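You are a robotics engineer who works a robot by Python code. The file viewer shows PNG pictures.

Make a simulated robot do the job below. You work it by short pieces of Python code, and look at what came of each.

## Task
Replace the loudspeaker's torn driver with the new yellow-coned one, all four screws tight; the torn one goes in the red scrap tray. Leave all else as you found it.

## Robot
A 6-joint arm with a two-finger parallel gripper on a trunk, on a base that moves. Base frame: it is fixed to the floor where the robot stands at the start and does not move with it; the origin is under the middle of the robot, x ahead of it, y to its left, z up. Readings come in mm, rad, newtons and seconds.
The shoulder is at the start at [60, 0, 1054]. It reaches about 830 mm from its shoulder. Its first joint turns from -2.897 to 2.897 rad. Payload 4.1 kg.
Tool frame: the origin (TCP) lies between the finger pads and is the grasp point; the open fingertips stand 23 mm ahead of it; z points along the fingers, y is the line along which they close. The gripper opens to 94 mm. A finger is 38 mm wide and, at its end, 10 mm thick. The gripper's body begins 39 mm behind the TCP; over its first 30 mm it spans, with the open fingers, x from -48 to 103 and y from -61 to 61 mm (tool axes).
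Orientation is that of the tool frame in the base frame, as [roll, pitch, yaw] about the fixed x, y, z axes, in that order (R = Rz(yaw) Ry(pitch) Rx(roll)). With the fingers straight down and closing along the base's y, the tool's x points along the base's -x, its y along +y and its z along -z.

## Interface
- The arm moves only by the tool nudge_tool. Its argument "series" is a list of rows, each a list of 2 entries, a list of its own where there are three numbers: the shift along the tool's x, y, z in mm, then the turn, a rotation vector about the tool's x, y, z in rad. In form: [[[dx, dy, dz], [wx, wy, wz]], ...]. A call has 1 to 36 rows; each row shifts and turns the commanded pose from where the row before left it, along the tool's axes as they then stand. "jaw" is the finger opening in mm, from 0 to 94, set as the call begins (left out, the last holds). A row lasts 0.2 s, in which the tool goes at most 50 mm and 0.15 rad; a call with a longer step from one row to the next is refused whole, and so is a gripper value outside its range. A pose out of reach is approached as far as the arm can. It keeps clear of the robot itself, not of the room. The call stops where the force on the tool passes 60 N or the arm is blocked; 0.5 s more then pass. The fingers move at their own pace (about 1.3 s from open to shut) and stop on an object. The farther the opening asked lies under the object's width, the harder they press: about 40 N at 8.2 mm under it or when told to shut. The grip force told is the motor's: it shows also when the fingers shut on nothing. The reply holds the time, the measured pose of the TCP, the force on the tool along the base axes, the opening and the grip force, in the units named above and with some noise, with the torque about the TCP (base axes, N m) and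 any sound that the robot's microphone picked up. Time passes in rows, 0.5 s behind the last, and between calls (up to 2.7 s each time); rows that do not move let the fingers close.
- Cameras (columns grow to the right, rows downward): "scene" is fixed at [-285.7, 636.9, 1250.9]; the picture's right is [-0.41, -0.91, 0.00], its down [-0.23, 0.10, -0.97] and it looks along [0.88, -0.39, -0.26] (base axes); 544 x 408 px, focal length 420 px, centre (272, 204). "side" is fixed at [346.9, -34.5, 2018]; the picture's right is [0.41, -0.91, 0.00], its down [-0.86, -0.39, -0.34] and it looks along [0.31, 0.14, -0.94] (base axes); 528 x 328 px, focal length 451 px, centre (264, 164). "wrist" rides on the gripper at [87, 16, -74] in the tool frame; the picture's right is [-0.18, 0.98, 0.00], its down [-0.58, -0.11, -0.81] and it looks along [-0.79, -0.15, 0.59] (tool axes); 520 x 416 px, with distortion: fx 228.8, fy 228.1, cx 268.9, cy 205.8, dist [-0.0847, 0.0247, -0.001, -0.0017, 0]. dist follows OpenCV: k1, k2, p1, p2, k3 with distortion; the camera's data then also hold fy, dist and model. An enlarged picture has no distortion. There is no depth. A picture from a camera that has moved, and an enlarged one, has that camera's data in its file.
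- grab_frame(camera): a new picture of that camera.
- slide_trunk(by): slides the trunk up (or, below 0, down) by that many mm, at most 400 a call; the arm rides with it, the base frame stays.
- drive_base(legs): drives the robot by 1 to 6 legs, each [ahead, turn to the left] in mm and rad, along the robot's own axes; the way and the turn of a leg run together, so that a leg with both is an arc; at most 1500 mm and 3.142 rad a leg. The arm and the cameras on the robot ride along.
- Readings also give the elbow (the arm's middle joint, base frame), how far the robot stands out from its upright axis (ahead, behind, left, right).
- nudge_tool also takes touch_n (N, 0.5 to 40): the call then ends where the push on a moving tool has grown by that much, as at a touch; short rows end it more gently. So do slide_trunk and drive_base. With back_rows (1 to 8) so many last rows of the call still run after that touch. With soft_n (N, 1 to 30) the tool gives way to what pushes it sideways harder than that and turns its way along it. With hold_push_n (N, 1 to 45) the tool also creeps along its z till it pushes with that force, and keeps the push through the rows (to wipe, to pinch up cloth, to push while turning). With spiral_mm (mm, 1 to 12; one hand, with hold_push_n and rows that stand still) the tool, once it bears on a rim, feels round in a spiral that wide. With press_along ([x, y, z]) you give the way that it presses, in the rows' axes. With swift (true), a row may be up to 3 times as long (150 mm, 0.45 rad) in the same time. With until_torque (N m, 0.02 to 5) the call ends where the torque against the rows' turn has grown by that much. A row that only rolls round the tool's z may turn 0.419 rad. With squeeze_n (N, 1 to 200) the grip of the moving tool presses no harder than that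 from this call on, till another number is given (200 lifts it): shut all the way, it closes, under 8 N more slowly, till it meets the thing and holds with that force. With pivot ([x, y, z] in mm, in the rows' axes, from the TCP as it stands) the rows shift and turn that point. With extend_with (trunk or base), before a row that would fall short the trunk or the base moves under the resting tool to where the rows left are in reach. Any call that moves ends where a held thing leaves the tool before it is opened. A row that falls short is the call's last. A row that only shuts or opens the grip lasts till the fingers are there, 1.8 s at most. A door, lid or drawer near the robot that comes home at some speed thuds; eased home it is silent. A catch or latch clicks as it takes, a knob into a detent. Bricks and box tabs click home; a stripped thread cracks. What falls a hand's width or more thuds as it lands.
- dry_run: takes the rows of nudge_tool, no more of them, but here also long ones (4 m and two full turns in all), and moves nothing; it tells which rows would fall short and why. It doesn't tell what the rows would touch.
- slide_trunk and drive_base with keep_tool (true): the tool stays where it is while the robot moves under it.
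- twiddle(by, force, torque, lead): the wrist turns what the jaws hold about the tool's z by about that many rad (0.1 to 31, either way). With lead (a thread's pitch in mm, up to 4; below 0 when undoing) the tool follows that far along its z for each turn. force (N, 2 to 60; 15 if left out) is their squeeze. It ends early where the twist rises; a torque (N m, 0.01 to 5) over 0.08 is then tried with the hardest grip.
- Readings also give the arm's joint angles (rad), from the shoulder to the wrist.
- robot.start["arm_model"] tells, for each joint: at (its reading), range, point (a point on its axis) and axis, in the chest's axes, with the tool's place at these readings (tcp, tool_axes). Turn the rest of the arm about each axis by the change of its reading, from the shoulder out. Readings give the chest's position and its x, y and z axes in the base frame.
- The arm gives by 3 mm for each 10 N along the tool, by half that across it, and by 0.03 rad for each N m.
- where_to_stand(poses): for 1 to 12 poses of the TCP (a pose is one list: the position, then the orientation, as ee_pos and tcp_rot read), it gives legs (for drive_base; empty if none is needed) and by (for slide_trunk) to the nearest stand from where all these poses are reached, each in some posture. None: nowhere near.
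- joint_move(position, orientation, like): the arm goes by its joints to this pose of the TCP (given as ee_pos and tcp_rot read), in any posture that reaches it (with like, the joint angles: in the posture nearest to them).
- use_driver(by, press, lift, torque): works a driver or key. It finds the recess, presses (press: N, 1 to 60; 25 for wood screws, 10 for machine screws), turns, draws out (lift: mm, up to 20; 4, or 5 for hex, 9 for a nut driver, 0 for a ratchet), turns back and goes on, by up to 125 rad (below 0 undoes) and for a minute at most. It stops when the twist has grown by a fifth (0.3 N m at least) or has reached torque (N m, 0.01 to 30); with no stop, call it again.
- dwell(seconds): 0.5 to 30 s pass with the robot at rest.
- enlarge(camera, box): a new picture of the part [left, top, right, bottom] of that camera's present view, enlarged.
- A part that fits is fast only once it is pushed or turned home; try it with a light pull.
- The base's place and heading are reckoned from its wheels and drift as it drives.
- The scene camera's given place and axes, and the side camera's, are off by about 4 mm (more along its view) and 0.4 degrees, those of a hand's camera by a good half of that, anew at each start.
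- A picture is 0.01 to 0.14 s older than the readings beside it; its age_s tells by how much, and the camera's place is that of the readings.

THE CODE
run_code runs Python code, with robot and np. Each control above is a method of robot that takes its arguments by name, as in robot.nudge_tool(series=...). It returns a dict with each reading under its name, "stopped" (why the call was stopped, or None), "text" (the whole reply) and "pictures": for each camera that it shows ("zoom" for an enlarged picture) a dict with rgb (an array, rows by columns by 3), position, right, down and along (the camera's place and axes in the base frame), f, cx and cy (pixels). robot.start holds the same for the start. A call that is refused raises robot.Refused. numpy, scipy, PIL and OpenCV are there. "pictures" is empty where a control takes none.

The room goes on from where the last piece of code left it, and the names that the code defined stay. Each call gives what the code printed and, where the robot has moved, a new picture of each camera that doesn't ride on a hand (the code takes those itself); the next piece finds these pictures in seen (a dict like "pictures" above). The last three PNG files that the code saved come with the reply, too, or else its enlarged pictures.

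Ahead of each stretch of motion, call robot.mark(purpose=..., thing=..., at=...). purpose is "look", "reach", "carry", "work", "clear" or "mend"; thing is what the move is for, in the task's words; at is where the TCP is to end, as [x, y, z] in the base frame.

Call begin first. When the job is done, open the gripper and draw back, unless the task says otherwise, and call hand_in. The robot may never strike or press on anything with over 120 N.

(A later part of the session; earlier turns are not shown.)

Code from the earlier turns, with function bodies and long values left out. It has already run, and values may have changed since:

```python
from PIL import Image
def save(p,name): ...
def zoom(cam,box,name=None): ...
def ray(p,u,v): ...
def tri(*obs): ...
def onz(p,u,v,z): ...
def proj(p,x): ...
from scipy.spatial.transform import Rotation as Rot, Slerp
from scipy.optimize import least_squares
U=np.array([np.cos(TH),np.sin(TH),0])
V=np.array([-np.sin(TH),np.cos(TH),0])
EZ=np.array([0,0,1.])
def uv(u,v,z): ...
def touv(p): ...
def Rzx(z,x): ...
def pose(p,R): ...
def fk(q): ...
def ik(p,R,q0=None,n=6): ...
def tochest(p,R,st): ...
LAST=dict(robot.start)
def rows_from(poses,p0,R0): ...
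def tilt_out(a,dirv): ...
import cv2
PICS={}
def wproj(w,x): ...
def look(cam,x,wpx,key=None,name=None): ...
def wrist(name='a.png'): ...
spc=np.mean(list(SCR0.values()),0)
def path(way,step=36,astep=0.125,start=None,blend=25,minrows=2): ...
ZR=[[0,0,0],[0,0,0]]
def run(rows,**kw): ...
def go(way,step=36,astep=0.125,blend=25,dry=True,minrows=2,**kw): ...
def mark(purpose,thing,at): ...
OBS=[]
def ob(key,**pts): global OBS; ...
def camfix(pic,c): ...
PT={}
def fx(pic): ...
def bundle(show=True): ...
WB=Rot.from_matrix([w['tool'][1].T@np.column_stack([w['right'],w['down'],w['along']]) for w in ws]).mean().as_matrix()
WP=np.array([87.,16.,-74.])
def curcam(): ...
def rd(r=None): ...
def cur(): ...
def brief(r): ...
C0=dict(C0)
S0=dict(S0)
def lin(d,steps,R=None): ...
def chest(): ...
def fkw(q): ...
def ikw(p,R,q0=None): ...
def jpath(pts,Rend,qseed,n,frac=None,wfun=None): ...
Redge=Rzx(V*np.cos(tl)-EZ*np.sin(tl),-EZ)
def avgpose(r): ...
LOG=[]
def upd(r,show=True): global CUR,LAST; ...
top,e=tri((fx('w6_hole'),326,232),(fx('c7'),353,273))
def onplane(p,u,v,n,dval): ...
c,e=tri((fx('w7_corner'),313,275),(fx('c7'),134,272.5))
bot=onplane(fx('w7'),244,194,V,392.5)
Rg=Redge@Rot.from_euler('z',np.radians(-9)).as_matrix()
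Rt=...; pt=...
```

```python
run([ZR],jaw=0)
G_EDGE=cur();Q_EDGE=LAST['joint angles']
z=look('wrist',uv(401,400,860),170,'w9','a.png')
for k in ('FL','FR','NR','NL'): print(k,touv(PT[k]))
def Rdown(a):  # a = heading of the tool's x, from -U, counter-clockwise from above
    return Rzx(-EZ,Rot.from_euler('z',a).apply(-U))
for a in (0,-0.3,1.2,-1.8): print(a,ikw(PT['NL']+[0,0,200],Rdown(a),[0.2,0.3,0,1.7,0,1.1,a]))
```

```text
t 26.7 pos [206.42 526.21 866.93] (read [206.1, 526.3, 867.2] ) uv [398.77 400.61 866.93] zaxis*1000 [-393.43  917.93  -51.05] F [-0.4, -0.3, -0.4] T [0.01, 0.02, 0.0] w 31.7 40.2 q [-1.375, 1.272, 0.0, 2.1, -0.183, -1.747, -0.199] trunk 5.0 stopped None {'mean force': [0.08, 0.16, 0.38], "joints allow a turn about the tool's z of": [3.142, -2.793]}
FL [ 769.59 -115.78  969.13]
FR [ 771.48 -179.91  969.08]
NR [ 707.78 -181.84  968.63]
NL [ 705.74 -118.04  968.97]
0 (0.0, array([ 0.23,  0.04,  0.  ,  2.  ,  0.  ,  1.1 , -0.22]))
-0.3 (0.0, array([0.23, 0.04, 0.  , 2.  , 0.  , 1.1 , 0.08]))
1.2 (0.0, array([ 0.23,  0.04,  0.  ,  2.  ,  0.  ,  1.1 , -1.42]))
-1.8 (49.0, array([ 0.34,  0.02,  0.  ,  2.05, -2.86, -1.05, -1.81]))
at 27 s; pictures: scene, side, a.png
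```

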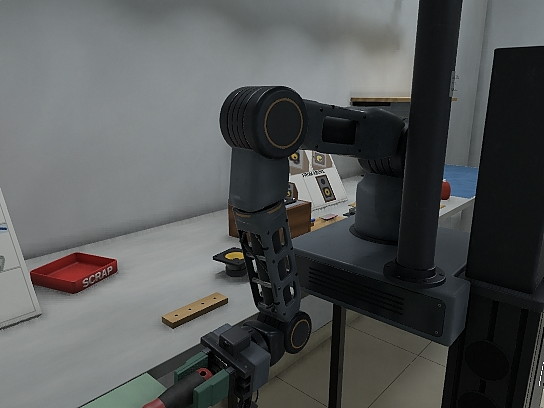

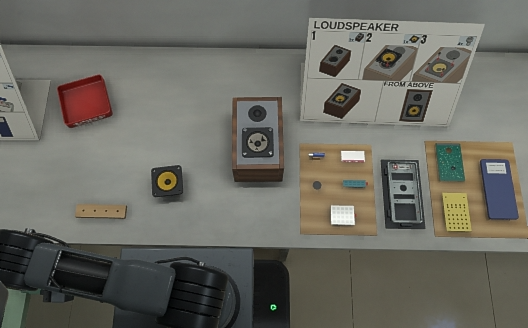

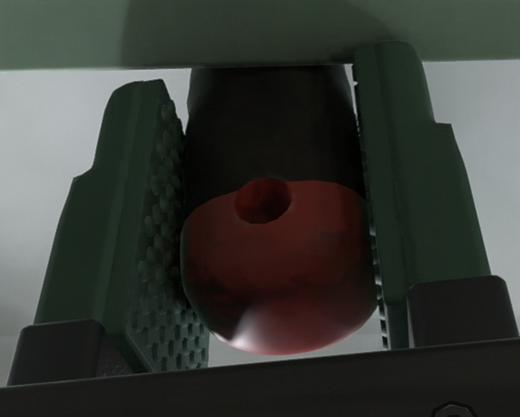

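```python
def qpath(qs,end,step=42,astep=0.13,qstep=0.2,blend=1.5):
    """through joint waypoints qs (the last is the seed for the end pose)"""
    p0,R0=cur();e,q0=ikw(p0,R0,LAST['joint angles']);e1,q1=ikw(end[0],end[1],qs[-1]);assert e<2 and e1<2,(e,e1)
    Q=np.array([q0]+[np.array(q,float) for q in qs[:-1]]+[q1]);D=np.vstack([np.linspace(a,b,30,endpoint=False) for a,b in zip(Q,Q[1:])]+[Q[-1:]])
    F=[fkw(q) for q in D];L=[max(np.linalg.norm(b[0]-a[0])/step,Rot.from_matrix(a[1].T@b[1]).magnitude()/astep,np.abs(qb-qa).max()/qstep) for a,b,qa,qb in zip(F,F[1:],D,D[1:])]
    S=np.r_[0,np.cumsum(L)];tot=S[-1];n=int(np.ceil(tot+3));w=np.ones(n);w[0]=w[-1]=.2;w[1]=w[-2]=.5;w[2]=w[-3]=.8
    qq=lambda s:np.array([np.interp(s,S,D[:,i]) for i in range(7)]);out=[]
    for s in np.cumsum(w)/w.sum()*tot:
        s=min(s,tot);h=min(blend,s,tot-s);p,R=fkw(np.mean([qq(k) for k in s+np.linspace(-h,h,9)],0));out.append((p,Rot.from_matrix(R).as_matrix()))
    out[-1]=end;return out
def show(out,L=185,k=2):
    for p,R in out[::k]+out[-1:]: print('tcp',touv(p),'tip',touv(p+R[:,2]*L),'cam',touv(p+R@[100,16,-80]),'wrist',touv(p-R[:,2]*177))
p0,R0=cur()
e,qup=ikw(p0+EZ*55,R0,Q_EDGE)
tgt=PT['NL']+[0,0,185+28]
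out=qpath([qup,[-1.15,0.55,0,2.15,-0.12,-0.75,-0.2],[0.23,0.04,0,2,0,1.1,-0.22]],(tgt,Rdown(0)))
show(out);rows=rows_from(out,*cur());print(len(rows),robot.dry_run(series=rows)['text'])
```

```text
tcp [398.89 401.26 875.1 ] tip [399.69 586.01 865.65] cam [398.4  316.19 778.04] wrist [398.12 224.49 884.13]
tcp [412.77 414.96 916.4 ] tip [418.5  599.21 900.78] cam [411.22 326.7  822.26] wrist [407.3  238.68 931.35]
tcp [460.99 444.43 964.85] tip [484.31 624.49 929.38] cam [453.34 346.69 880.92] wrist [438.68 272.15 998.79]
tcp [ 522.14  458.26 1015.26] tip [567.2 628.  957.1] cam [502.63 352.04 944.6 ] wrist [ 479.03  295.85 1070.89]
tcp [ 587.65  438.88 1046.62] tip [654.28 592.09 967.18] cam [550.85 328.91 989.97] wrist [ 523.91  292.29 1122.62]
tcp [ 654.53  394.06 1054.07] tip [739.71 524.6  954.43] cam [ 597.17  286.25 1012.32] wrist [ 573.04  269.16 1149.4 ]
tcp [ 711.34  335.73 1061.52] tip [808.08 439.77 943.02] cam [ 634.08  235.68 1035.51] wrist [ 618.79  236.19 1174.9 ]
tcp [ 754.71  267.15 1071.54] tip [854.86 343.06 935.78] cam [ 659.96  180.05 1061.96] wrist [ 658.89  194.52 1201.44]
tcp [ 782.45  191.36 1084.48] tip [877.46 239.94 933.36] cam [ 674.13  121.58 1091.89] wrist [ 691.55  144.88 1229.07]
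tcp [ 792.96  111.96 1100.75] tip [874.54 136.62 936.55] cam [ 676.29   62.67 1125.51] wrist [ 714.91   88.37 1257.85]
tcp [ 785.41   33.11 1120.8 ] tip [846.34  39.91 946.25] cam [ 666.57    5.75 1163.04] wrist [ 727.11   26.62 1287.8 ]
tcp [ 759.98  -40.6  1145.1 ] tip [795.04 -43.24 963.47] cam [ 645.62  -46.68 1204.6 ] wrist [ 726.45  -38.07 1318.88]
tcp [ 723.21  -98.4  1170.86] tip [ 733.   -100.85  986.14] cam [ 618.29  -87.86 1245.28] wrist [ 713.84  -96.06 1347.6 ]
tcp [ 705.74 -118.04 1181.97] tip [ 705.74 -118.04  996.97] cam [ 605.74 -102.04 1261.97] wrist [ 705.74 -118.04 1358.97]
tcp [ 705.74 -118.04 1181.97] tip [ 705.74 -118.04  996.97] cam [ 605.74 -102.04 1261.97] wrist [ 705.74 -118.04 1358.97]
27 every row is in reach
at 27 s; pictures: scene, side
```

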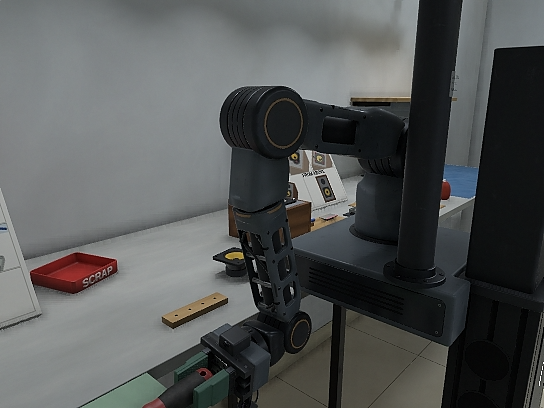

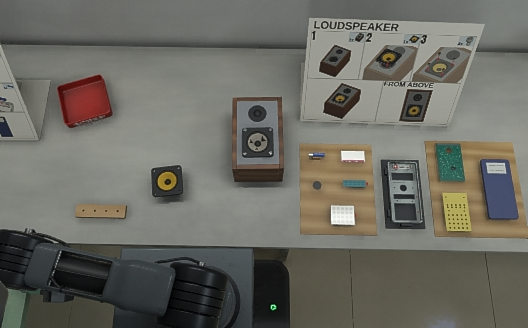

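```python
print('left sheet foot',touv(onz(fx(S0),38,139,851)),touv(onz(fx(S0),51,80,851)))
for s,c in [((309,18),(244,135)),((484,24),(320,130)),((301,121),None),((449,125),(347,200))]:
    print('sheet',touv(tri((fx(S0),*s),(fx(C0),*c))[0]) if c else touv(onz(fx(S0),*s,851)))
QW1=[-1.08,0.45,0,2.27,-0.12,-0.65,-0.2];QW2=[-0.2,0.0,0,2.02,-0.02,0.88,-0.2]
out=qpath([qup,QW1,QW2,[0.23,0.04,0,2,0,1.1,-0.22]],(tgt,Rdown(0)))
show(out);rows=rows_from(out,*cur());print(len(rows),robot.dry_run(series=rows)['text'])
```

```text
left sheet foot [785.   470.12 851.  ] [973.21 466.43 851.  ]
sheet [ 994.76 -269.29 1119.96]
sheet [ 990.87 -688.52 1111.82]
sheet [ 851.61 -268.02  851.  ]
sheet [ 847.52 -687.98  848.34]
tcp [398.89 401.26 875.14] tip [399.69 586.02 865.7 ] cam [398.4  316.2  778.09] wrist [398.13 224.49 884.18]
tcp [414.6  412.   916.77] tip [421.22 596.06 899.39] cam [412.48 322.85 823.47] wrist [408.26 235.89 933.4 ]
tcp [467.98 428.41 963.88] tip [494.93 606.34 920.97] cam [457.37 327.58 884.03] wrist [ 442.19  258.18 1004.93]
tcp [ 532.7   422.75 1010.58] tip [583.62 585.29 938.39] cam [506.62 312.45 948.86] wrist [ 483.97  267.24 1079.65]
tcp [ 596.8   390.93 1044.97] tip [668.67 530.63 947.28] cam [ 550.46  278.54 1001.65] wrist [ 528.04  257.27 1138.43]
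tcp [ 659.91  342.33 1063.1 ] tip [746.67 454.07 943.89] cam [ 591.5   235.88 1037.7 ] wrist [ 576.9   235.43 1177.17]
tcp [ 709.7   280.23 1083.32] tip [801.79 361.67 945.07] cam [ 621.54  186.23 1076.28] wrist [ 621.6   202.31 1215.59]
tcp [ 741.48  208.75 1108.22] tip [828.63 260.88 953.58] cam [ 638.13  132.34 1119.92] wrist [ 658.1   158.87 1256.17]
tcp [ 753.11  133.11 1137.85] tip [825.77 160.26 969.9 ] cam [ 640.69   77.55 1168.36] wrist [ 683.59  107.15 1298.55]
tcp [ 746.62   57.74 1167.91] tip [797.83  67.01 990.38] cam [ 631.79   24.29 1216.41] wrist [ 697.62   48.86 1337.76]
tcp [ 734.62  -20.17 1180.46] tip [762.98 -20.68 997.65] cam [ 622.85  -30.75 1244.11] wrist [ 707.49  -19.69 1355.37]
tcp [ 716.59  -91.49 1181.15] tip [724.54 -93.24 996.33] cam [ 612.33  -82.37 1256.66] wrist [ 708.99  -89.82 1357.98]
tcp [ 705.74 -118.04 1181.97] tip [ 705.74 -118.04  996.97] cam [ 605.74 -102.04 1261.97] wrist [ 705.74 -118.04 1358.97]
tcp [ 705.74 -118.04 1181.97] tip [ 705.74 -118.04  996.97] cam [ 605.74 -102.04 1261.97] wrist [ 705.74 -118.04 1358.97]
25 every row is in reach
at 27 s; pictures: scene, side
```

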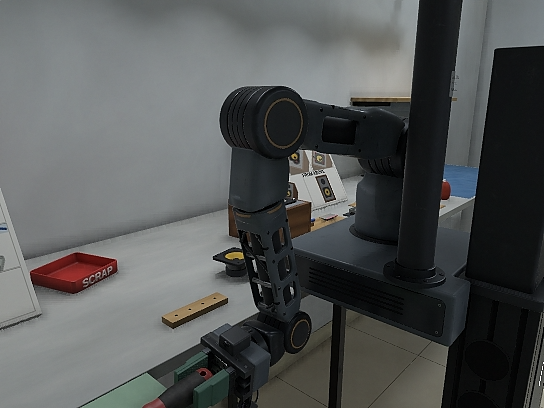

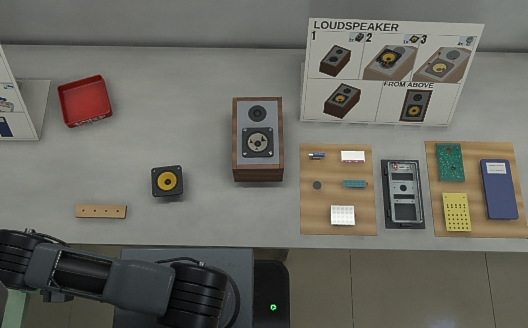

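```python
SWING=out
mark('carry','screwdriver to the first screw',tgt)
run(rows)
wrist(None)
z=look('wrist',spc+[0,0,10],130,'w10','a.png')
z=look('scene',PT['NL']+[0,0,110],160,'c10','b.png')
z=look('scene',spc+[0,0,10],70,'c10b','c.png')
```

```text
t 32.1 pos [ 695.35  173.67 1182.25] (read [695.4, 173.6, 1182.0] ) uv [ 707.03 -117.39 1182.25] zaxis*1000 [    1.42     0.83 -1000.  ] F [0.1, 0.4, -1.1] T [-0.03, 0.0, -0.01] w 31.5 40.1 q [0.225, 0.028, 0.0, 1.97, 0.0, 1.141, -0.222] trunk 5.0 stopped None {"joints allow a turn about the tool's z of": [3.142, -2.793]}
at 32 s; pictures: scene, side, a.png, b.png, c.png
```

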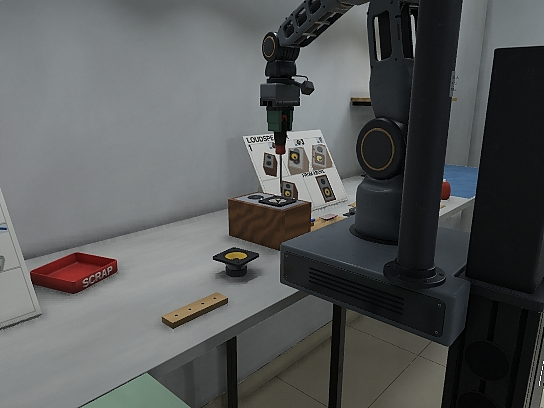

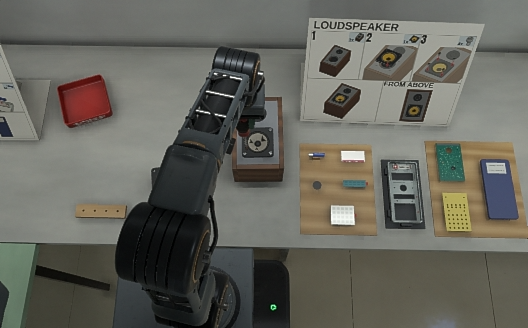

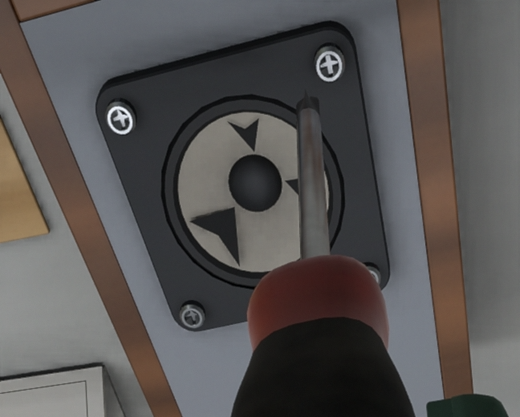

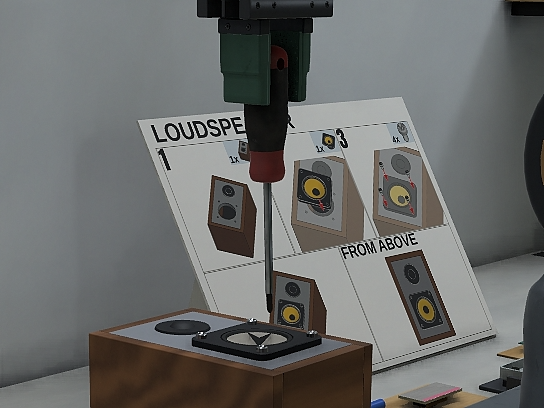

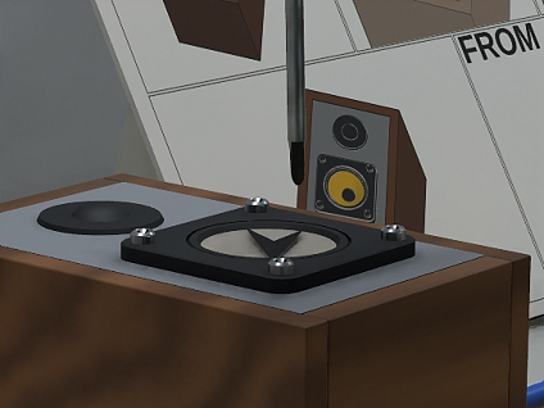

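```python
ob('w10',NL=(329,65),NR=(120,120),FR=(192,316))
ob('c10b',FL=(143.5,233),FR=(257,202),NR=(393.5,229),NL=(281,262))
def refit(key,pts=None,sig=(0.7,0.0015)):
    """the picture's own pose, refined on known points"""
    pc=fx(key);O=[(PT[n],px) for k,n,px in OBS if k==key and n in PT and (pts is None or n in pts)]
    def f(c): return np.r_[c[:3]/sig[0],c[3:]/sig[1],np.concatenate([proj(camfix(pc,c),X)-px for X,px in O])]
    r=least_squares(f,np.zeros(6));print(key,'refit',r.x[:3],r.x[3:]*1000,'res',r.fun[6:]);return camfix(pc,r.x)
a=refit('w10');b=refit('c10b')
tip,e=tri((a,307,92),(b,298,185));pt,Rt=cur();print(touv(tip),e,'in tool',Rt.T@(tip-pt),'rel',touv(tip-PT['NL']))
z=look('wrist',tip,86,'w10t','a.png')
z=look('side',tip-[0,0,12],70,'s10','b.png');print(proj(fx('s10'),tip),proj(fx('s10'),PT['NL']))
z=look('scene',pt-[0,0,50],100,'c10h','c.png')
for s in (0,85,185): print(proj(fx('c10h'),pt+Rt[:,2]*s),proj(fx('c10b'),pt+Rt[:,2]*s))
print([proj(fx('c10h'),pt+Rt@np.array(t)) for t in ([-19,25.8,23],[19,25.8,23],[19,15.8,23],[19,-25.8,23])])
```

```text
w10 refit [-1.08 -0.37 -0.72] [ 0.74 -1.65 -0.52] res [-0.19  0.02 -0.   -1.16 -0.54  1.1 ]
c10b refit [-0.03  0.06 -0.06] [-0.03 -0.02  0.49] res [-0.82 -0.61  0.64 -0.76  0.01  0.91  0.17  0.47]
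[ 702.53 -123.24  996.09] [0.22, 0.22] in tool [  4.81  -5.87 186.15] rel [-3.21 -5.2  27.12]
[254.08 149.62] [241.7  170.19]
[263.61 101.02] [ 283.27 -365.11]
[261.55 283.04] [ 280.35 -107.53]
[259.23 488.1 ] [277.06 182.65]
[array([195.84, 151.72]), array([257.36, 157.  ]), array([271.74, 155.66]), array([329.46, 150.29])]
at 32 s; pictures: a.png, b.png, c.png
```

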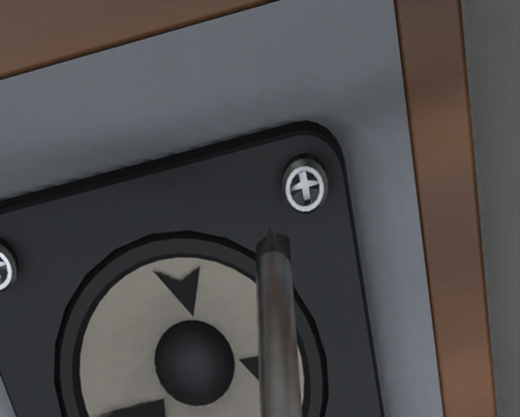

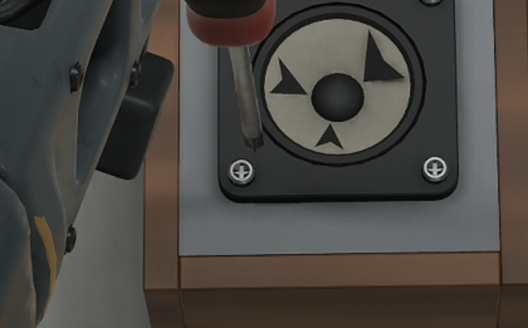

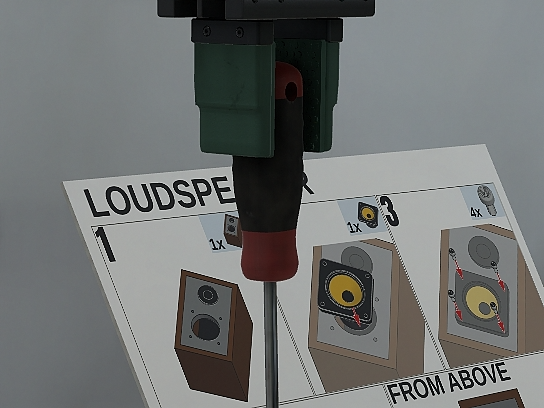

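```python
TIP=Rt.T@(tip-pt)
def over(k,h=5,R=None):
    R=Rdown(0) if R is None else R
    return PT[k]+EZ*h-R@TIP,R
def shots(k,tag,dz=4):
    x=PT[k]+EZ*dz;ims=[]
    for cam,w in (('wrist',60),('scene',36),('side',36)):
        z=look(cam,x,w,cam[0:2]+tag,{'wrist':'a.png','scene':'b.png','side':'c.png'}[cam]);pt,Rt=cur()
        print(cam,'screw',proj(fx(z),PT[k]),'tip',proj(fx(z),pt+Rt@TIP),'px/mm',round(z['f']/((x-z['position'])@z['along']),2))
mark('reach','near-left screw',over('NL')[0])
go([over('NL',6)],step=10)
shots('NL','11')
```

```text
t 33.2 pos [ 696.37  180.89 1158.4 ] (read [696.0, 180.8, 1158.8] ) uv [ 710.84 -111.17 1158.4 ] zaxis*1000 [    2.      1.2 -1000. ] F [-0.9, -0.8, -0.5] T [0.01, 0.01, -0.02] w 31.5 39.7 q [0.206, 0.061, 0.0, 2.004, 0.0, 1.075, -0.202] trunk 5.0 stopped None {"joints allow a turn about the tool's z of": [3.142, -2.793]}
wrist screw [264.8  214.46] tip [273.75 229.53] px/mm 8.1
scene screw [229.34 243.85] tip [222.5  226.19] px/mm 5.67
side screw [249.94 168.76] tip [243.17 157.7 ] px/mm 5.9
at 33 s; pictures: scene, side, a.png, b.png, c.png
```

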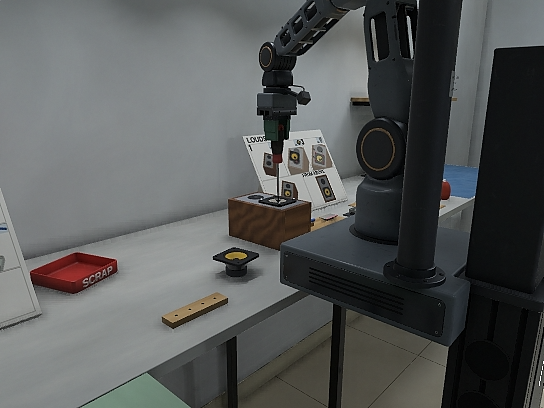

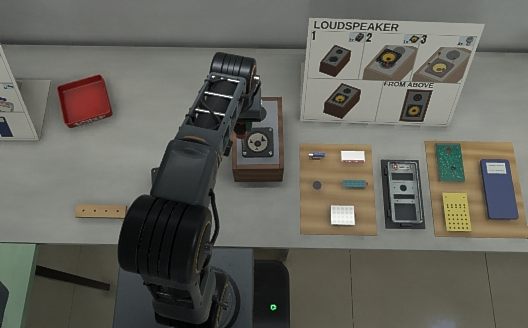

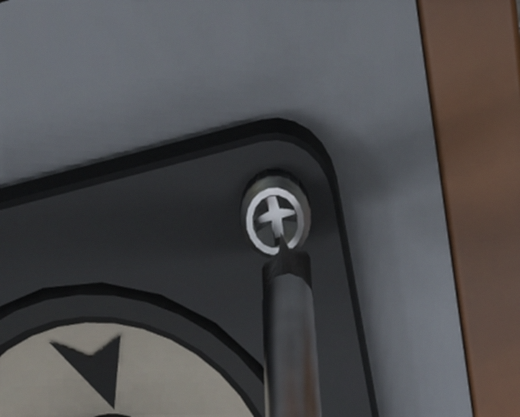

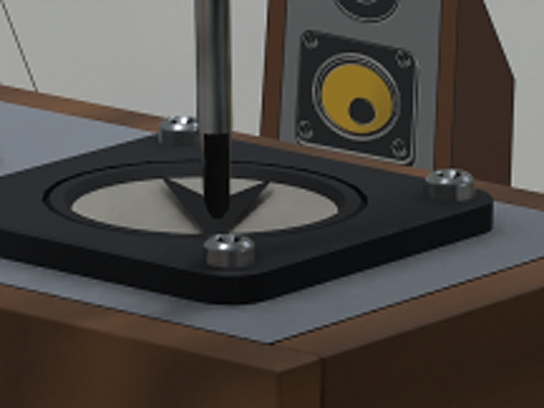

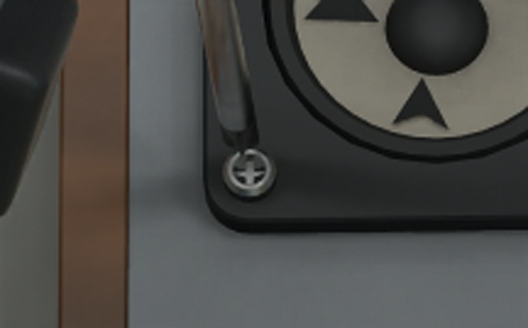

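```python
def rel(x,**d):
    """3-D offset from pixel offsets (thing minus reference at x) in the named pictures"""
    A=[];b=[]
    for k,dp in d.items():
        pc=fx(k);A.append(np.column_stack([proj(pc,x+e)-proj(pc,x) for e in np.eye(3)]));b.append(np.array(dp,float))
    A=np.vstack(A);b=np.concatenate(b);s=np.linalg.lstsq(A,b,rcond=None)[0];print('offset uv',touv(s),'res',A@s-b);return s
off=rel(PT['NL'],wr11=(6,14),sc11=(-12.5,-21),si11=(-6,-16))
print(over('NL',6)[0],LOG[-1]['cam'][0],LOG[-1]['rd'][0],LOG[-1]['fk'][0],LOG[-1]['chest']);print(LOG[-2]['cam'][0],LOG[-2]['rd'][0],LOG[-2]['fk'][0],LOG[-2]['chest'])
print('true shift',PT['NL']+off-tip)
```

```text
offset uv [0.91 0.99 3.67] res [ 2.76  3.88  5.1   0.95 -0.56  3.16]
[ 696.51  179.86 1161.12] [ 696.74  180.98 1158.01] [ 696.   180.8 1158.8] [ 696.41  181.06 1159.34] [ 280.6   79.3 1154.8]
[ 695.3   173.73 1182.5 ] [ 695.4  173.6 1182. ] [ 695.45  173.67 1182.23] [ 280.4   79.2 1154.7]
true shift [  1.32   7.32 -23.45]
at 33 s; pictures: none, as the robot has not moved
```

```python
run(lin(uv(-0.7,-1.0,0.5),[1]))
shots('NL','12')
print(LOG[-1]['cam'][0],LOG[-1]['rd'][0],LOG[-1]['fk'][0])
```

```text
t 33.7 pos [ 694.91  179.81 1161.32] (read [695.5, 179.5, 1161.7] ) uv [ 709.07 -111.58 1161.32] zaxis*1000 [    2.43     0.22 -1000.  ] F [0.5, 0.5, -1.1] T [0.01, -0.01, -0.01] w 31.5 40.1 q [0.208, 0.056, 0.0, 2.004, 0.0, 1.08, -0.204] trunk 5.0 stopped None {"joints allow a turn about the tool's z of": [3.142, -2.793]}
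wrist screw [262.95 211.36] tip [263.87 220.3 ] px/mm 7.98
scene screw [229.34 243.85] tip [232.49 211.17] px/mm 5.67
side screw [249.94 168.76] tip [245.7  161.29] px/mm 5.9
[ 694.32  180.13 1160.94] [ 695.5  179.5 1161.7] [ 695.47  180.15 1161.27]
at 34 s; pictures: scene, side, a.png, b.png, c.png
```

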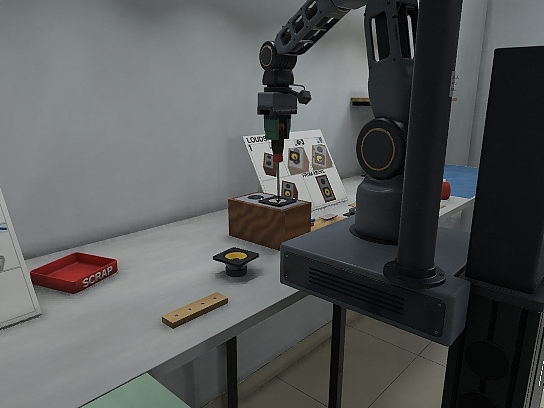

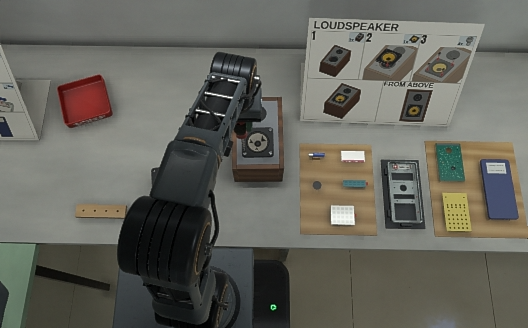

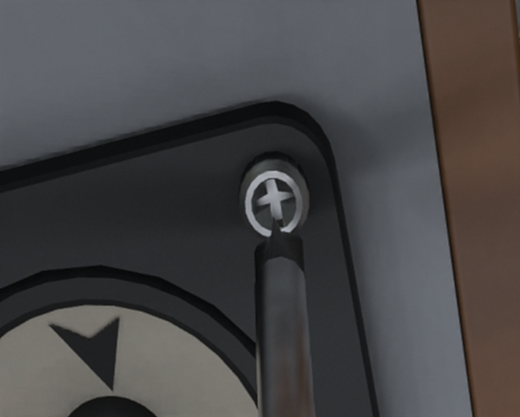

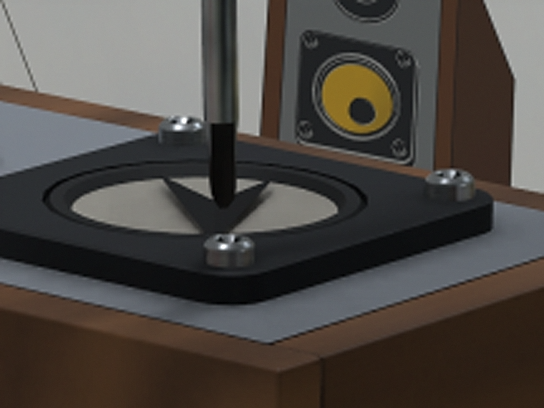

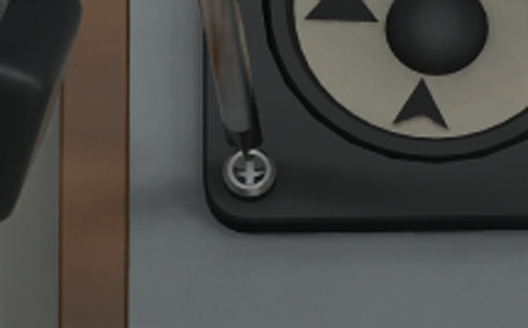

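```python
mark('work','undo near-left screw',over('NL',-2)[0])
r=upd(robot.use_driver(by=-15.7,press=10,lift=4));brief(r)
shots('NL','13')
```

```text
t: 94.8
ee_pos: [694.5, 175.1, 1159.7]
tcp_rot: [3.124, 0.02, -0.661]
force: [-0.5, 0.6, -1.1]
ft_torque: [0.02, 0.02, 0.01]
gripper_width: 30.9
finger_force: 40.3
joint angles: [0.223, 0.065, 0.0, 1.998, 0.003, 1.103, -2.288]
elbow: [394.2, 116.0, 1464.9]
trunk travel left (down, up): [-585.0, 5.0]
robot x, y, heading: [281.0, 78.0, 0.412]
stands out: [474.0, 256.0, 301.0, 268.0]
chest position: [280.4, 79.3, 1154.7]
chest axes: [[0.9141, 0.4054, 0.0001], [-0.4054, 0.9141, -0.0001], [-0.0001, 0.0, 1.0]]
turned: -11.432
t 94.8 pos [ 694.16  174.05 1160.08] (read [694.5, 175.1, 1159.7] ) uv [ 706.09 -116.57 1160.08] zaxis*1000 [ -26.12   -1.44 -999.66] F [-0.5, 0.6, -1.1] T [0.02, 0.02, 0.01] w 30.9 40.3 q [0.223, 0.065, 0.0, 1.998, 0.003, 1.103, -2.288] trunk 5.0 stopped None {'turned': -11.432}
wrist screw [263.95 214.96] tip [235.54 236.67] px/mm 8.01
scene screw [229.34 243.85] tip [209.17 215.96] px/mm 5.67
side screw [249.94 168.76] tip [238.96 140.53] px/mm 5.9
at 95 s; pictures: scene, side, a.png, b.png, c.png
```

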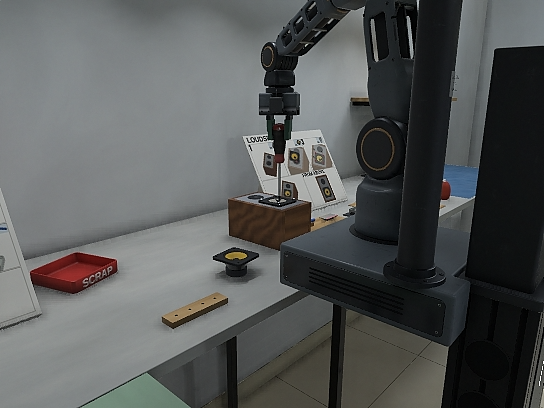

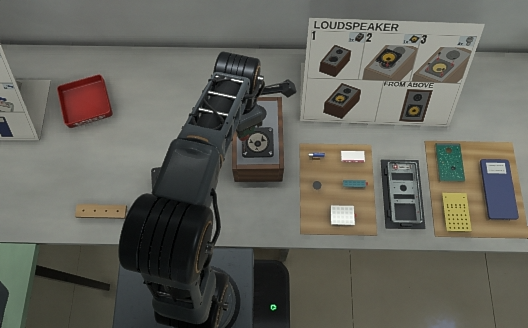

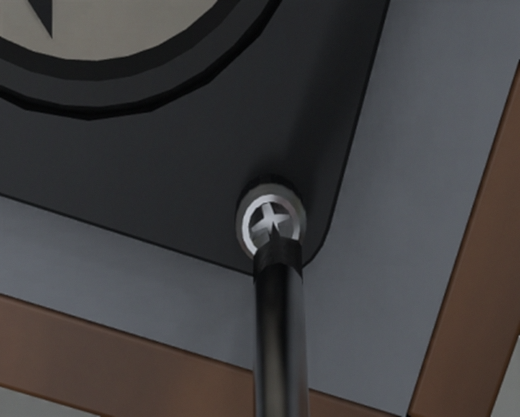

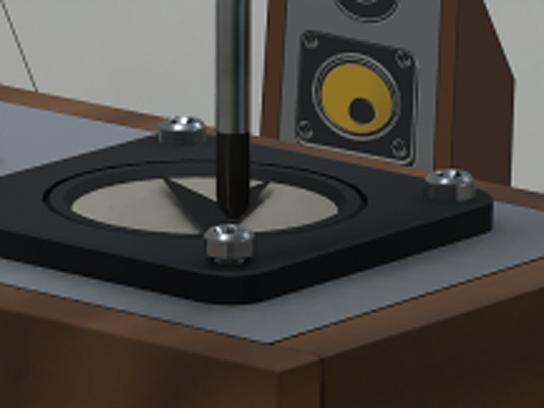

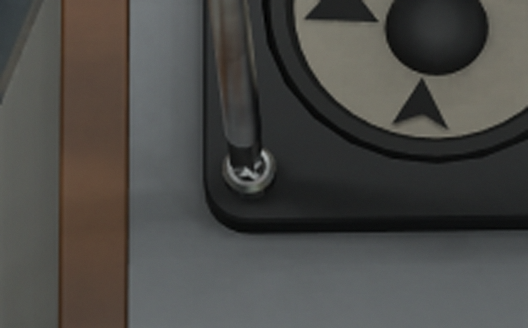

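```python
def avgpose(r):
    a=curcam();b=rd(r);c=fkw(np.array(r['joint angles']))
    return (a[0]+b[0]+c[0])/3,Rot.from_matrix([a[1],b[1],c[1]]).mean().as_matrix()
CUR=avgpose(LAST)
off=rel(PT['NL'],wr13=(3,-1),sc13=(4.5,-10),si13=(-2,-1))
pt,Rt=cur();TIP=Rt.T@(PT['NL']+[0,0,1.4]+off-pt);print(TIP)
def wtool(pc):
    B=Rot.from_matrix(np.column_stack([pc['right'],pc['down'],pc['along']])).as_matrix();Rt=B@WB.T;return np.array(pc['position'])-Rt@WP,Rt
def intool(key,u,v,z):
    pt,Rt=wtool(PICS[key]);o,d=ray(fx(key),u,v);o=Rt.T@(o-pt);d=Rt.T@d;return o+d*(z-o[2])/d[2]
print(intool('wr13',273,221,186.3),intool('wr12',277,218,186.3),intool('w10t',272,225,186.3))
```

```text
offset uv [-0.27 -0.49  1.53] res [ 0.36  2.3  -1.43  1.37  4.44 -0.67]
[  5.08  -1.45 188.02]
[  5.25  -1.9  186.3 ] [  4.2   -4.76 186.3 ] [  3.99  -4.78 186.3 ]
at 95 s; pictures: none, as the robot has not moved
```

```python
TIP=np.array([5.1,-1.8,187.0])
def yaw_of(R):
    x=R[:,0];return np.arctan2(x@(-V),x@(-U))
def cur_a():
    q=LAST['joint angles'];a0=-(q[0]+q[6]);a=yaw_of(cur()[1]);return a+2*np.pi*np.round((a0-a)/(2*np.pi))
def hop(k,a1,h=6,up=14):
    pt,Rt=cur();t0=pt+Rt@TIP;a0=cur_a();t1=PT[k]+EZ*h;way=[]
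    for f,t in ((.15,np.r_[t0[:2],PT[k][2]+up]),(.5,np.r_[(t0[:2]+t1[:2])/2,PT[k][2]+up+3]),(.9,PT[k]+EZ*(up-2)),(1,t1)):
        R=Rdown(a0+(a1-a0)*f);way.append((t-R@TIP,R))
    return go(way,step=12,astep=0.14,blend=10)
mark('reach','far-left screw',over('FL',6,Rdown(-0.8))[0])
hop('FL',-0.8)
shots('FL','14')
```

```text
t 99.7 pos [ 758.67  200.64 1161.05] (read [758.5, 200.6, 1160.8] ) uv [ 775.85 -117.85 1161.05] zaxis*1000 [   2.23    2.91 -999.99] F [0.6, 0.2, -1.2] T [0.0, 0.0, 0.01] w 30.9 40.1 q [0.192, 0.253, 0.0, 1.754, 0.002, 1.131, 0.616] trunk 5.0 stopped None {"joints allow a turn about the tool's z of": [2.269, -3.491]}
wrist screw [259.79 215.45] tip [276.18 235.32] px/mm 8.06
scene screw [229.51 229.97] tip [218.89 202.65] px/mm 5.47
side screw [247.82 175.64] tip [243.08 153.27] px/mm 5.79
at 100 s; pictures: scene, side, a.png, b.png, c.png
```

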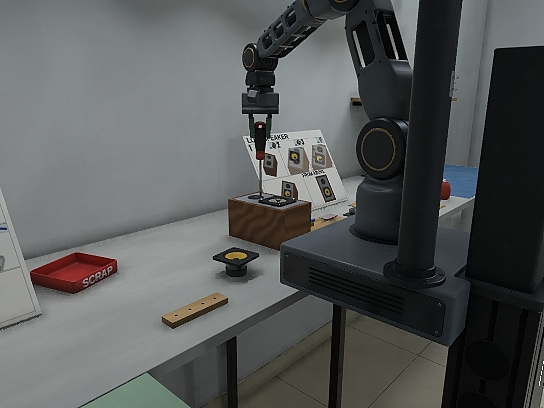

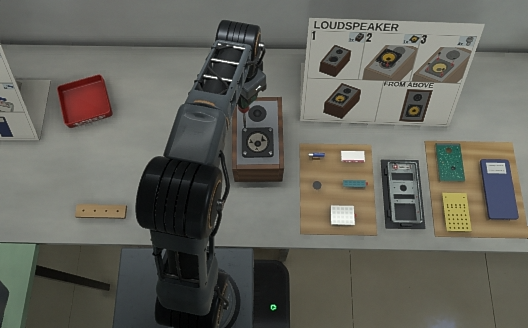

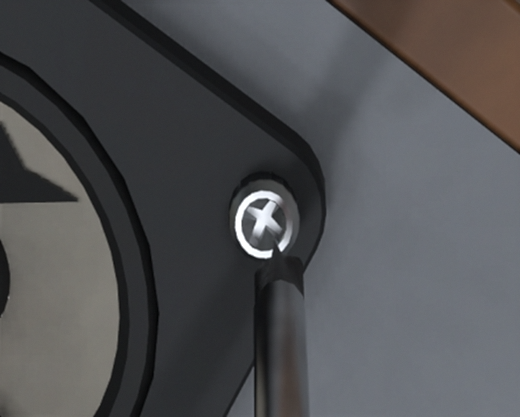

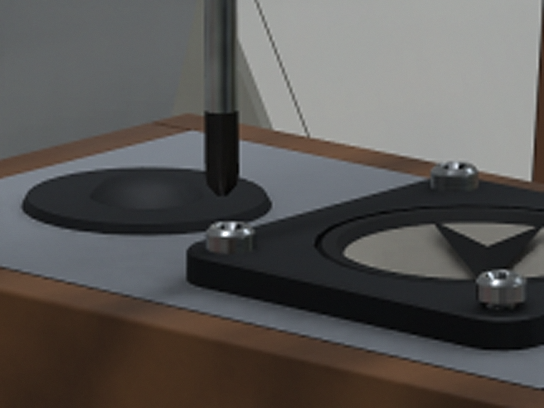

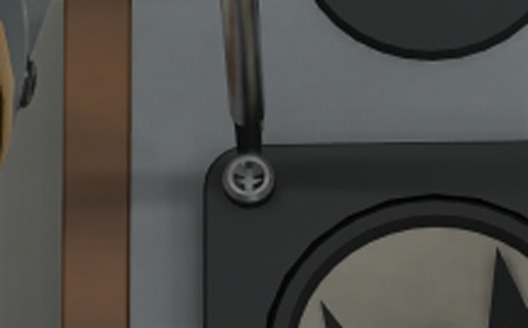

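```python
off=rel(PT['FL'],wr14=(11,21),sc14=(-9,-31),si14=(0,-20))
if np.linalg.norm(off[:2])<1.8:
    mark('work','undo far-left screw',cur()[0]-EZ*7)
    r=upd(robot.use_driver(by=-9.4,press=10,lift=4),False);brief(r)
    shots('FL','15')
```

```text
offset uv [1.52 0.24 5.42] res [-0.01  0.96  2.    1.01 -2.44 -0.83]
t 156.3 pos [ 754.17  201.7  1158.28] (read [754.5, 201.9, 1158.3] ) uv [ 772.15 -115.08 1158.28] zaxis*1000 [ -22.01    0.03 -999.76] F [-0.1, -0.4, -0.4] T [-0.02, 0.02, 0.01] w 30.8 40.0 q [0.188, 0.255, 0.0, 1.761, 0.005, 1.147, -2.379] trunk 5.0 stopped None {'turned': -1.763}
wrist screw [260.6  210.79] tip [239.97 198.65] px/mm 8.03
scene screw [229.51 229.97] tip [219.44 215.28] px/mm 5.47
side screw [247.82 175.64] tip [252.13 153.68] px/mm 5.79
at 156 s; pictures: scene, side, a.png, b.png, c.png
```

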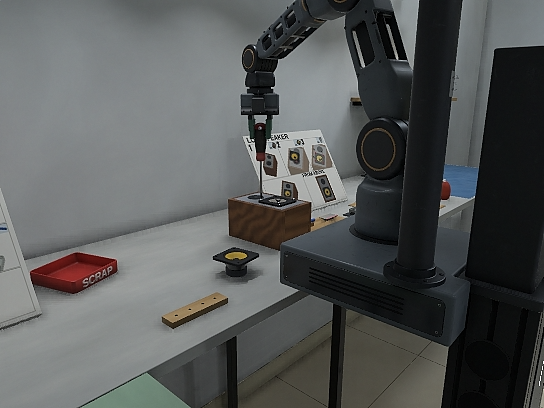

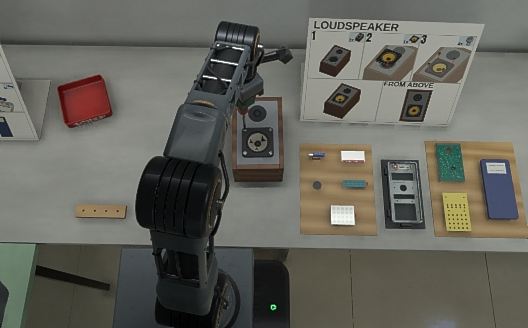

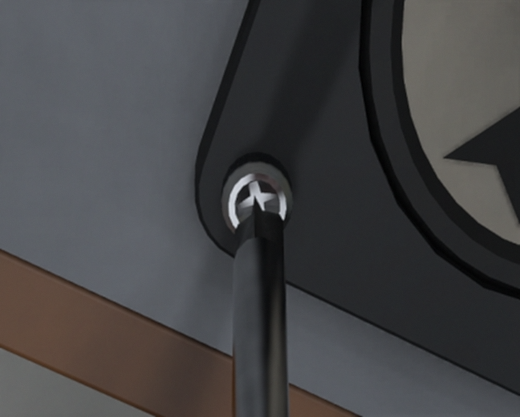

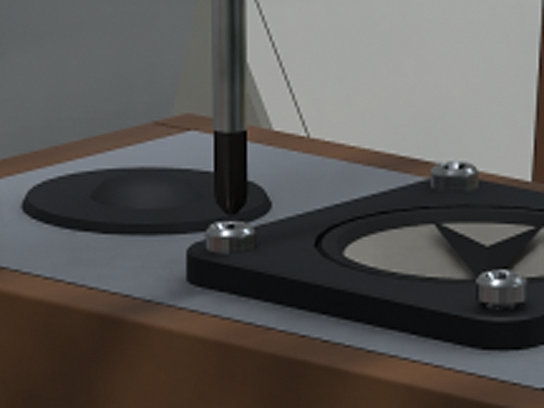

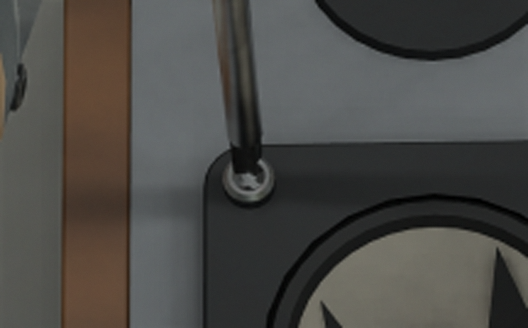

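```python
print(r['text'])
print(intool('wr15',254,200,186.5))
ims=[PICS['sc14']['rgb'][200:270,190:270],PICS['sc15']['rgb'][200:270,190:270],PICS['si14']['rgb'][140:210,210:290],PICS['si15']['rgb'][140:210,210:290]]
Image.fromarray(np.hstack(ims)).resize((1280,280),Image.BICUBIC).save('a.png')
pt,Rt=cur();look('wrist',pt+Rt[:,2]*15,200,'w15h','b.png');look('scene',pt-[0,0,30],70,'c15h','c.png');
```

```text
t: 156.3
ee_pos: [754.5, 201.9, 1158.3]
tcp_rot: [3.13, 0.019, -0.536]
force: [-0.1, -0.4, -0.4]
ft_torque: [-0.02, 0.02, 0.01]
gripper_width: 30.8
finger_force: 40.0
joint angles: [0.188, 0.255, 0.0, 1.761, 0.005, 1.147, -2.379]
elbow: [445.3, 131.4, 1445.7]
trunk travel left (down, up): [-585.0, 5.0]
robot x, y, heading: [281.0, 78.0, 0.412]
stands out: [542.0, 256.0, 301.0, 268.0]
chest position: [280.5, 79.3, 1154.7]
chest axes: [[0.9141, 0.4054, 0.0], [-0.4054, 0.9141, -0.0001], [0.0, 0.0001, 1.0]]
turned: -1.763
[  4.4   -0.35 186.5 ]
at 156 s; pictures: a.png, b.png, c.png
```

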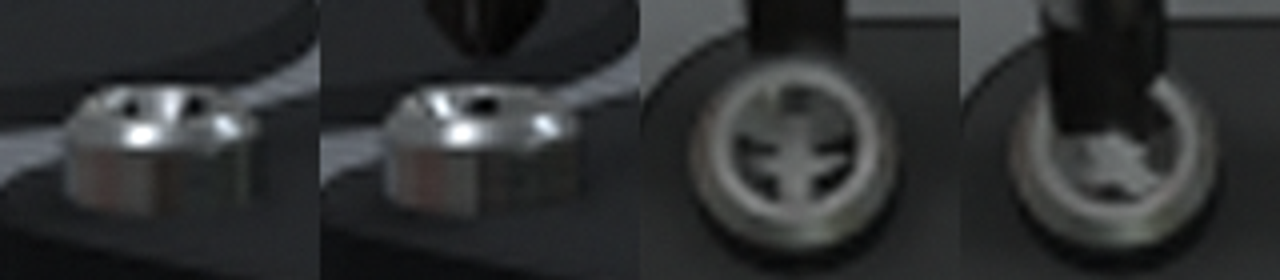

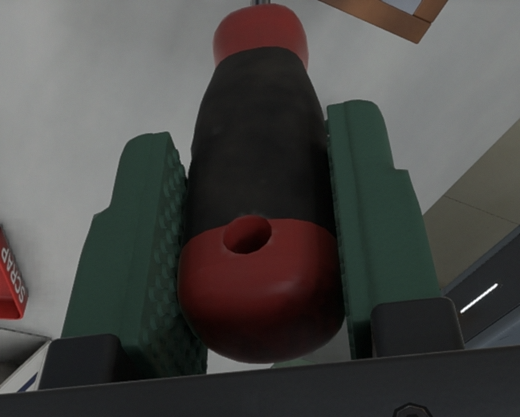

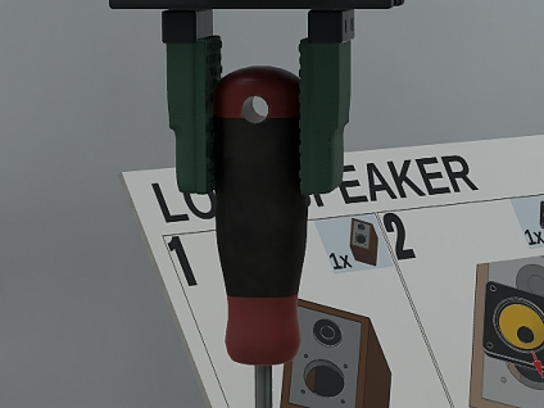

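```python
TIP=np.array([4.4,-0.4,186.8])
r=upd(robot.use_driver(by=-7.5,press=10,lift=4),False);brief(r)
shots('FL','16')
```

```text
t 182.4 pos [ 751.33  200.05 1155.6 ] (read [752.2, 199.5, 1155.8] ) uv [ 768.89 -115.46 1155.6 ] zaxis*1000 [  22.53    7.23 -999.72] F [0.5, 0.0, -0.7] T [-0.02, -0.03, 0.0] w 30.8 39.8 q [0.19, 0.227, 0.0, 1.808, 0.002, 1.084, -0.094] trunk 5.0 stopped None {'turned': -7.47}
wrist screw [258.95 209.41] tip [256.43 202.04] px/mm 8.12
scene screw [229.51 229.97] tip [232.82 232.57] px/mm 5.47
side screw [247.82 175.64] tip [248.47 180.36] px/mm 5.79
at 182 s; pictures: scene, side, a.png, b.png, c.png
```

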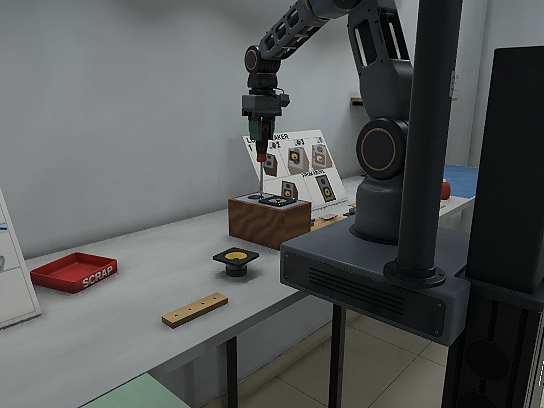

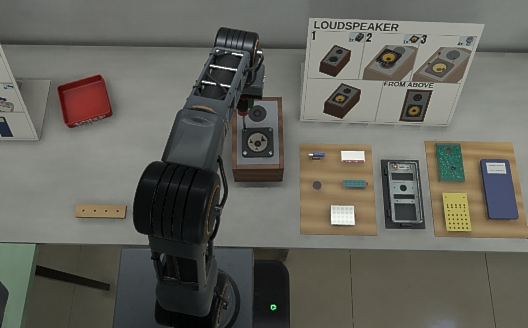

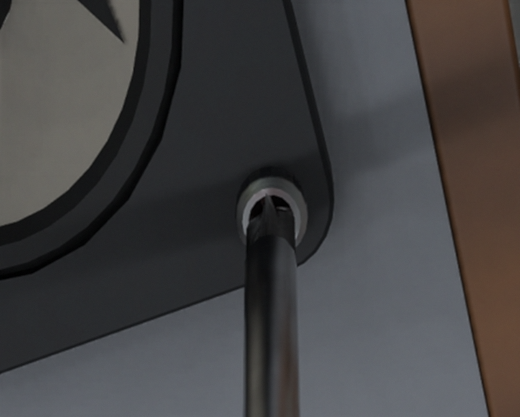

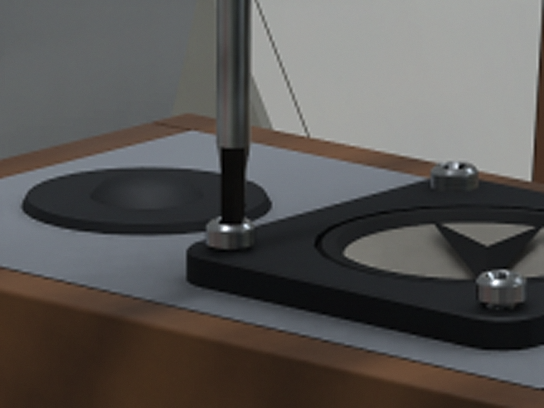

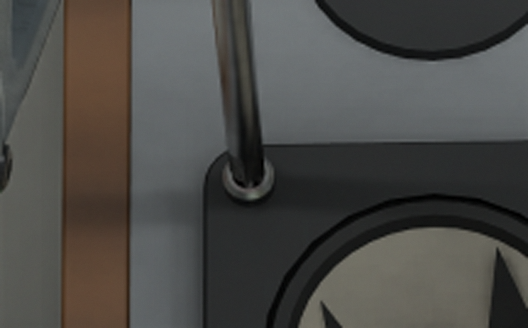

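```python
print(intool('wr16',268,195,186.5))
def hop(k,a1,h=5,up=13,bias=np.zeros(3)):
    pt,Rt=cur();t0=pt+Rt@TIP;a0=cur_a();t1=PT[k]+EZ*h+bias;way=[(pt+EZ*max(2,PT[k][2]+7-t0[2]),Rt)]
    for f,t in ((.15,np.r_[t0[:2]*.95+t1[:2]*.05,PT[k][2]+up]),(.5,np.r_[(t0[:2]+t1[:2])/2,PT[k][2]+up+3]),(.9,t1+EZ*(up-2-h)),(1,t1)):
        R=Rdown(a0+(a1-a0)*f);way.append((t-R@TIP,R))
    return go(way,step=11,astep=0.14,blend=5)
TIP=np.array([4.3,0,186.8])
mark('reach','far-right screw',over('FR',5,Rdown(-0.1))[0])
hop('FR',-0.1)
shots('FR','17')
```

```text
[  4.79   0.43 186.5 ]
t 184.8 pos [ 783.34  143.   1159.47] (read [782.9, 143.2, 1159.3] ) uv [ 775.55 -180.54 1159.47] zaxis*1000 [  -3.89    0.1  -999.99] F [0.1, -0.3, -0.4] T [-0.01, -0.01, 0.01] w 30.8 39.3 q [0.33, 0.305, 0.0, 1.688, 0.0, 1.154, -0.227] trunk 5.0 stopped None {"joints allow a turn about the tool's z of": [3.142, -2.793]}
wrist screw [258.37 214.63] tip [257.22 217.39] px/mm 8.04
scene screw [228.52 229.42] tip [231.77 211.7 ] px/mm 5.26
side screw [251.84 170.88] tip [251.51 166.93] px/mm 5.79
at 185 s; pictures: scene, side, a.png, b.png, c.png
```

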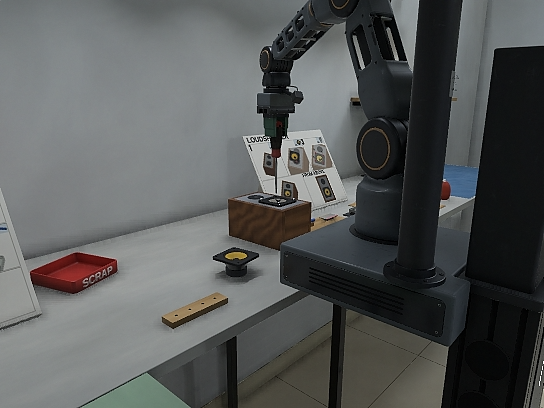

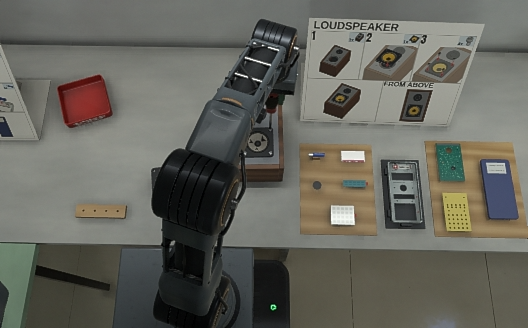

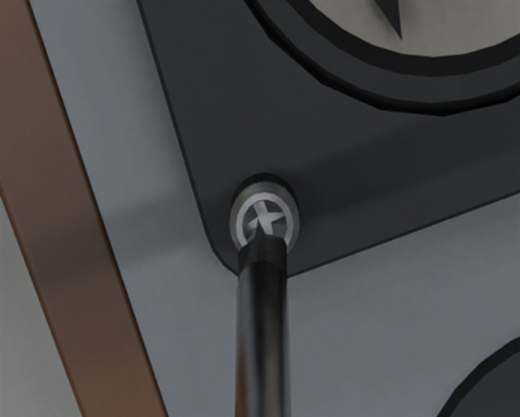

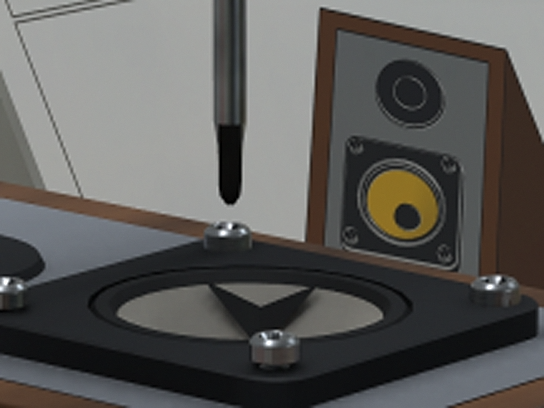

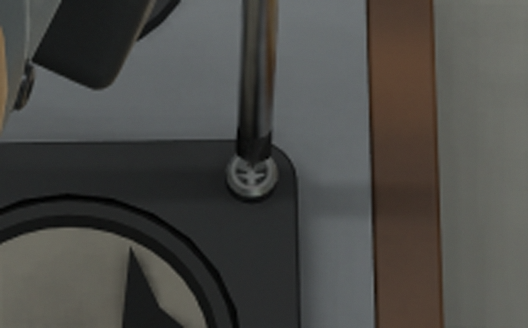

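```python
ob('wr17',FR=(265,220));ob('wr14',FL=(264,224));ob('wr12',NL=(273.5,204));ob('wr11',NL=(275,221))
mark('work','undo far-right screw',cur()[0]-EZ*6)
r=upd(robot.use_driver(by=-8,press=12,lift=4),False);brief(r)
shots('FR','18')
```

```text
t 236.6 pos [ 779.8   143.6  1155.23] (read [779.4, 143.7, 1154.8] ) uv [ 772.54 -178.58 1155.23] zaxis*1000 [  -7.98   14.23 -999.87] F [0.6, -0.1, 0.6] T [-0.02, -0.01, 0.0] w 30.7 39.8 q [0.332, 0.3, 0.0, 1.709, 0.016, 1.14, -2.094] trunk 5.0 stopped None {'turned': -7.976}
wrist screw [263.07 208.44] tip [250.44 207.44] px/mm 8.11
scene screw [228.52 229.42] tip [221.77 231.8 ] px/mm 5.26
side screw [251.84 170.88] tip [251.04 164.18] px/mm 5.79
at 237 s; pictures: scene, side, a.png, b.png, c.png
```

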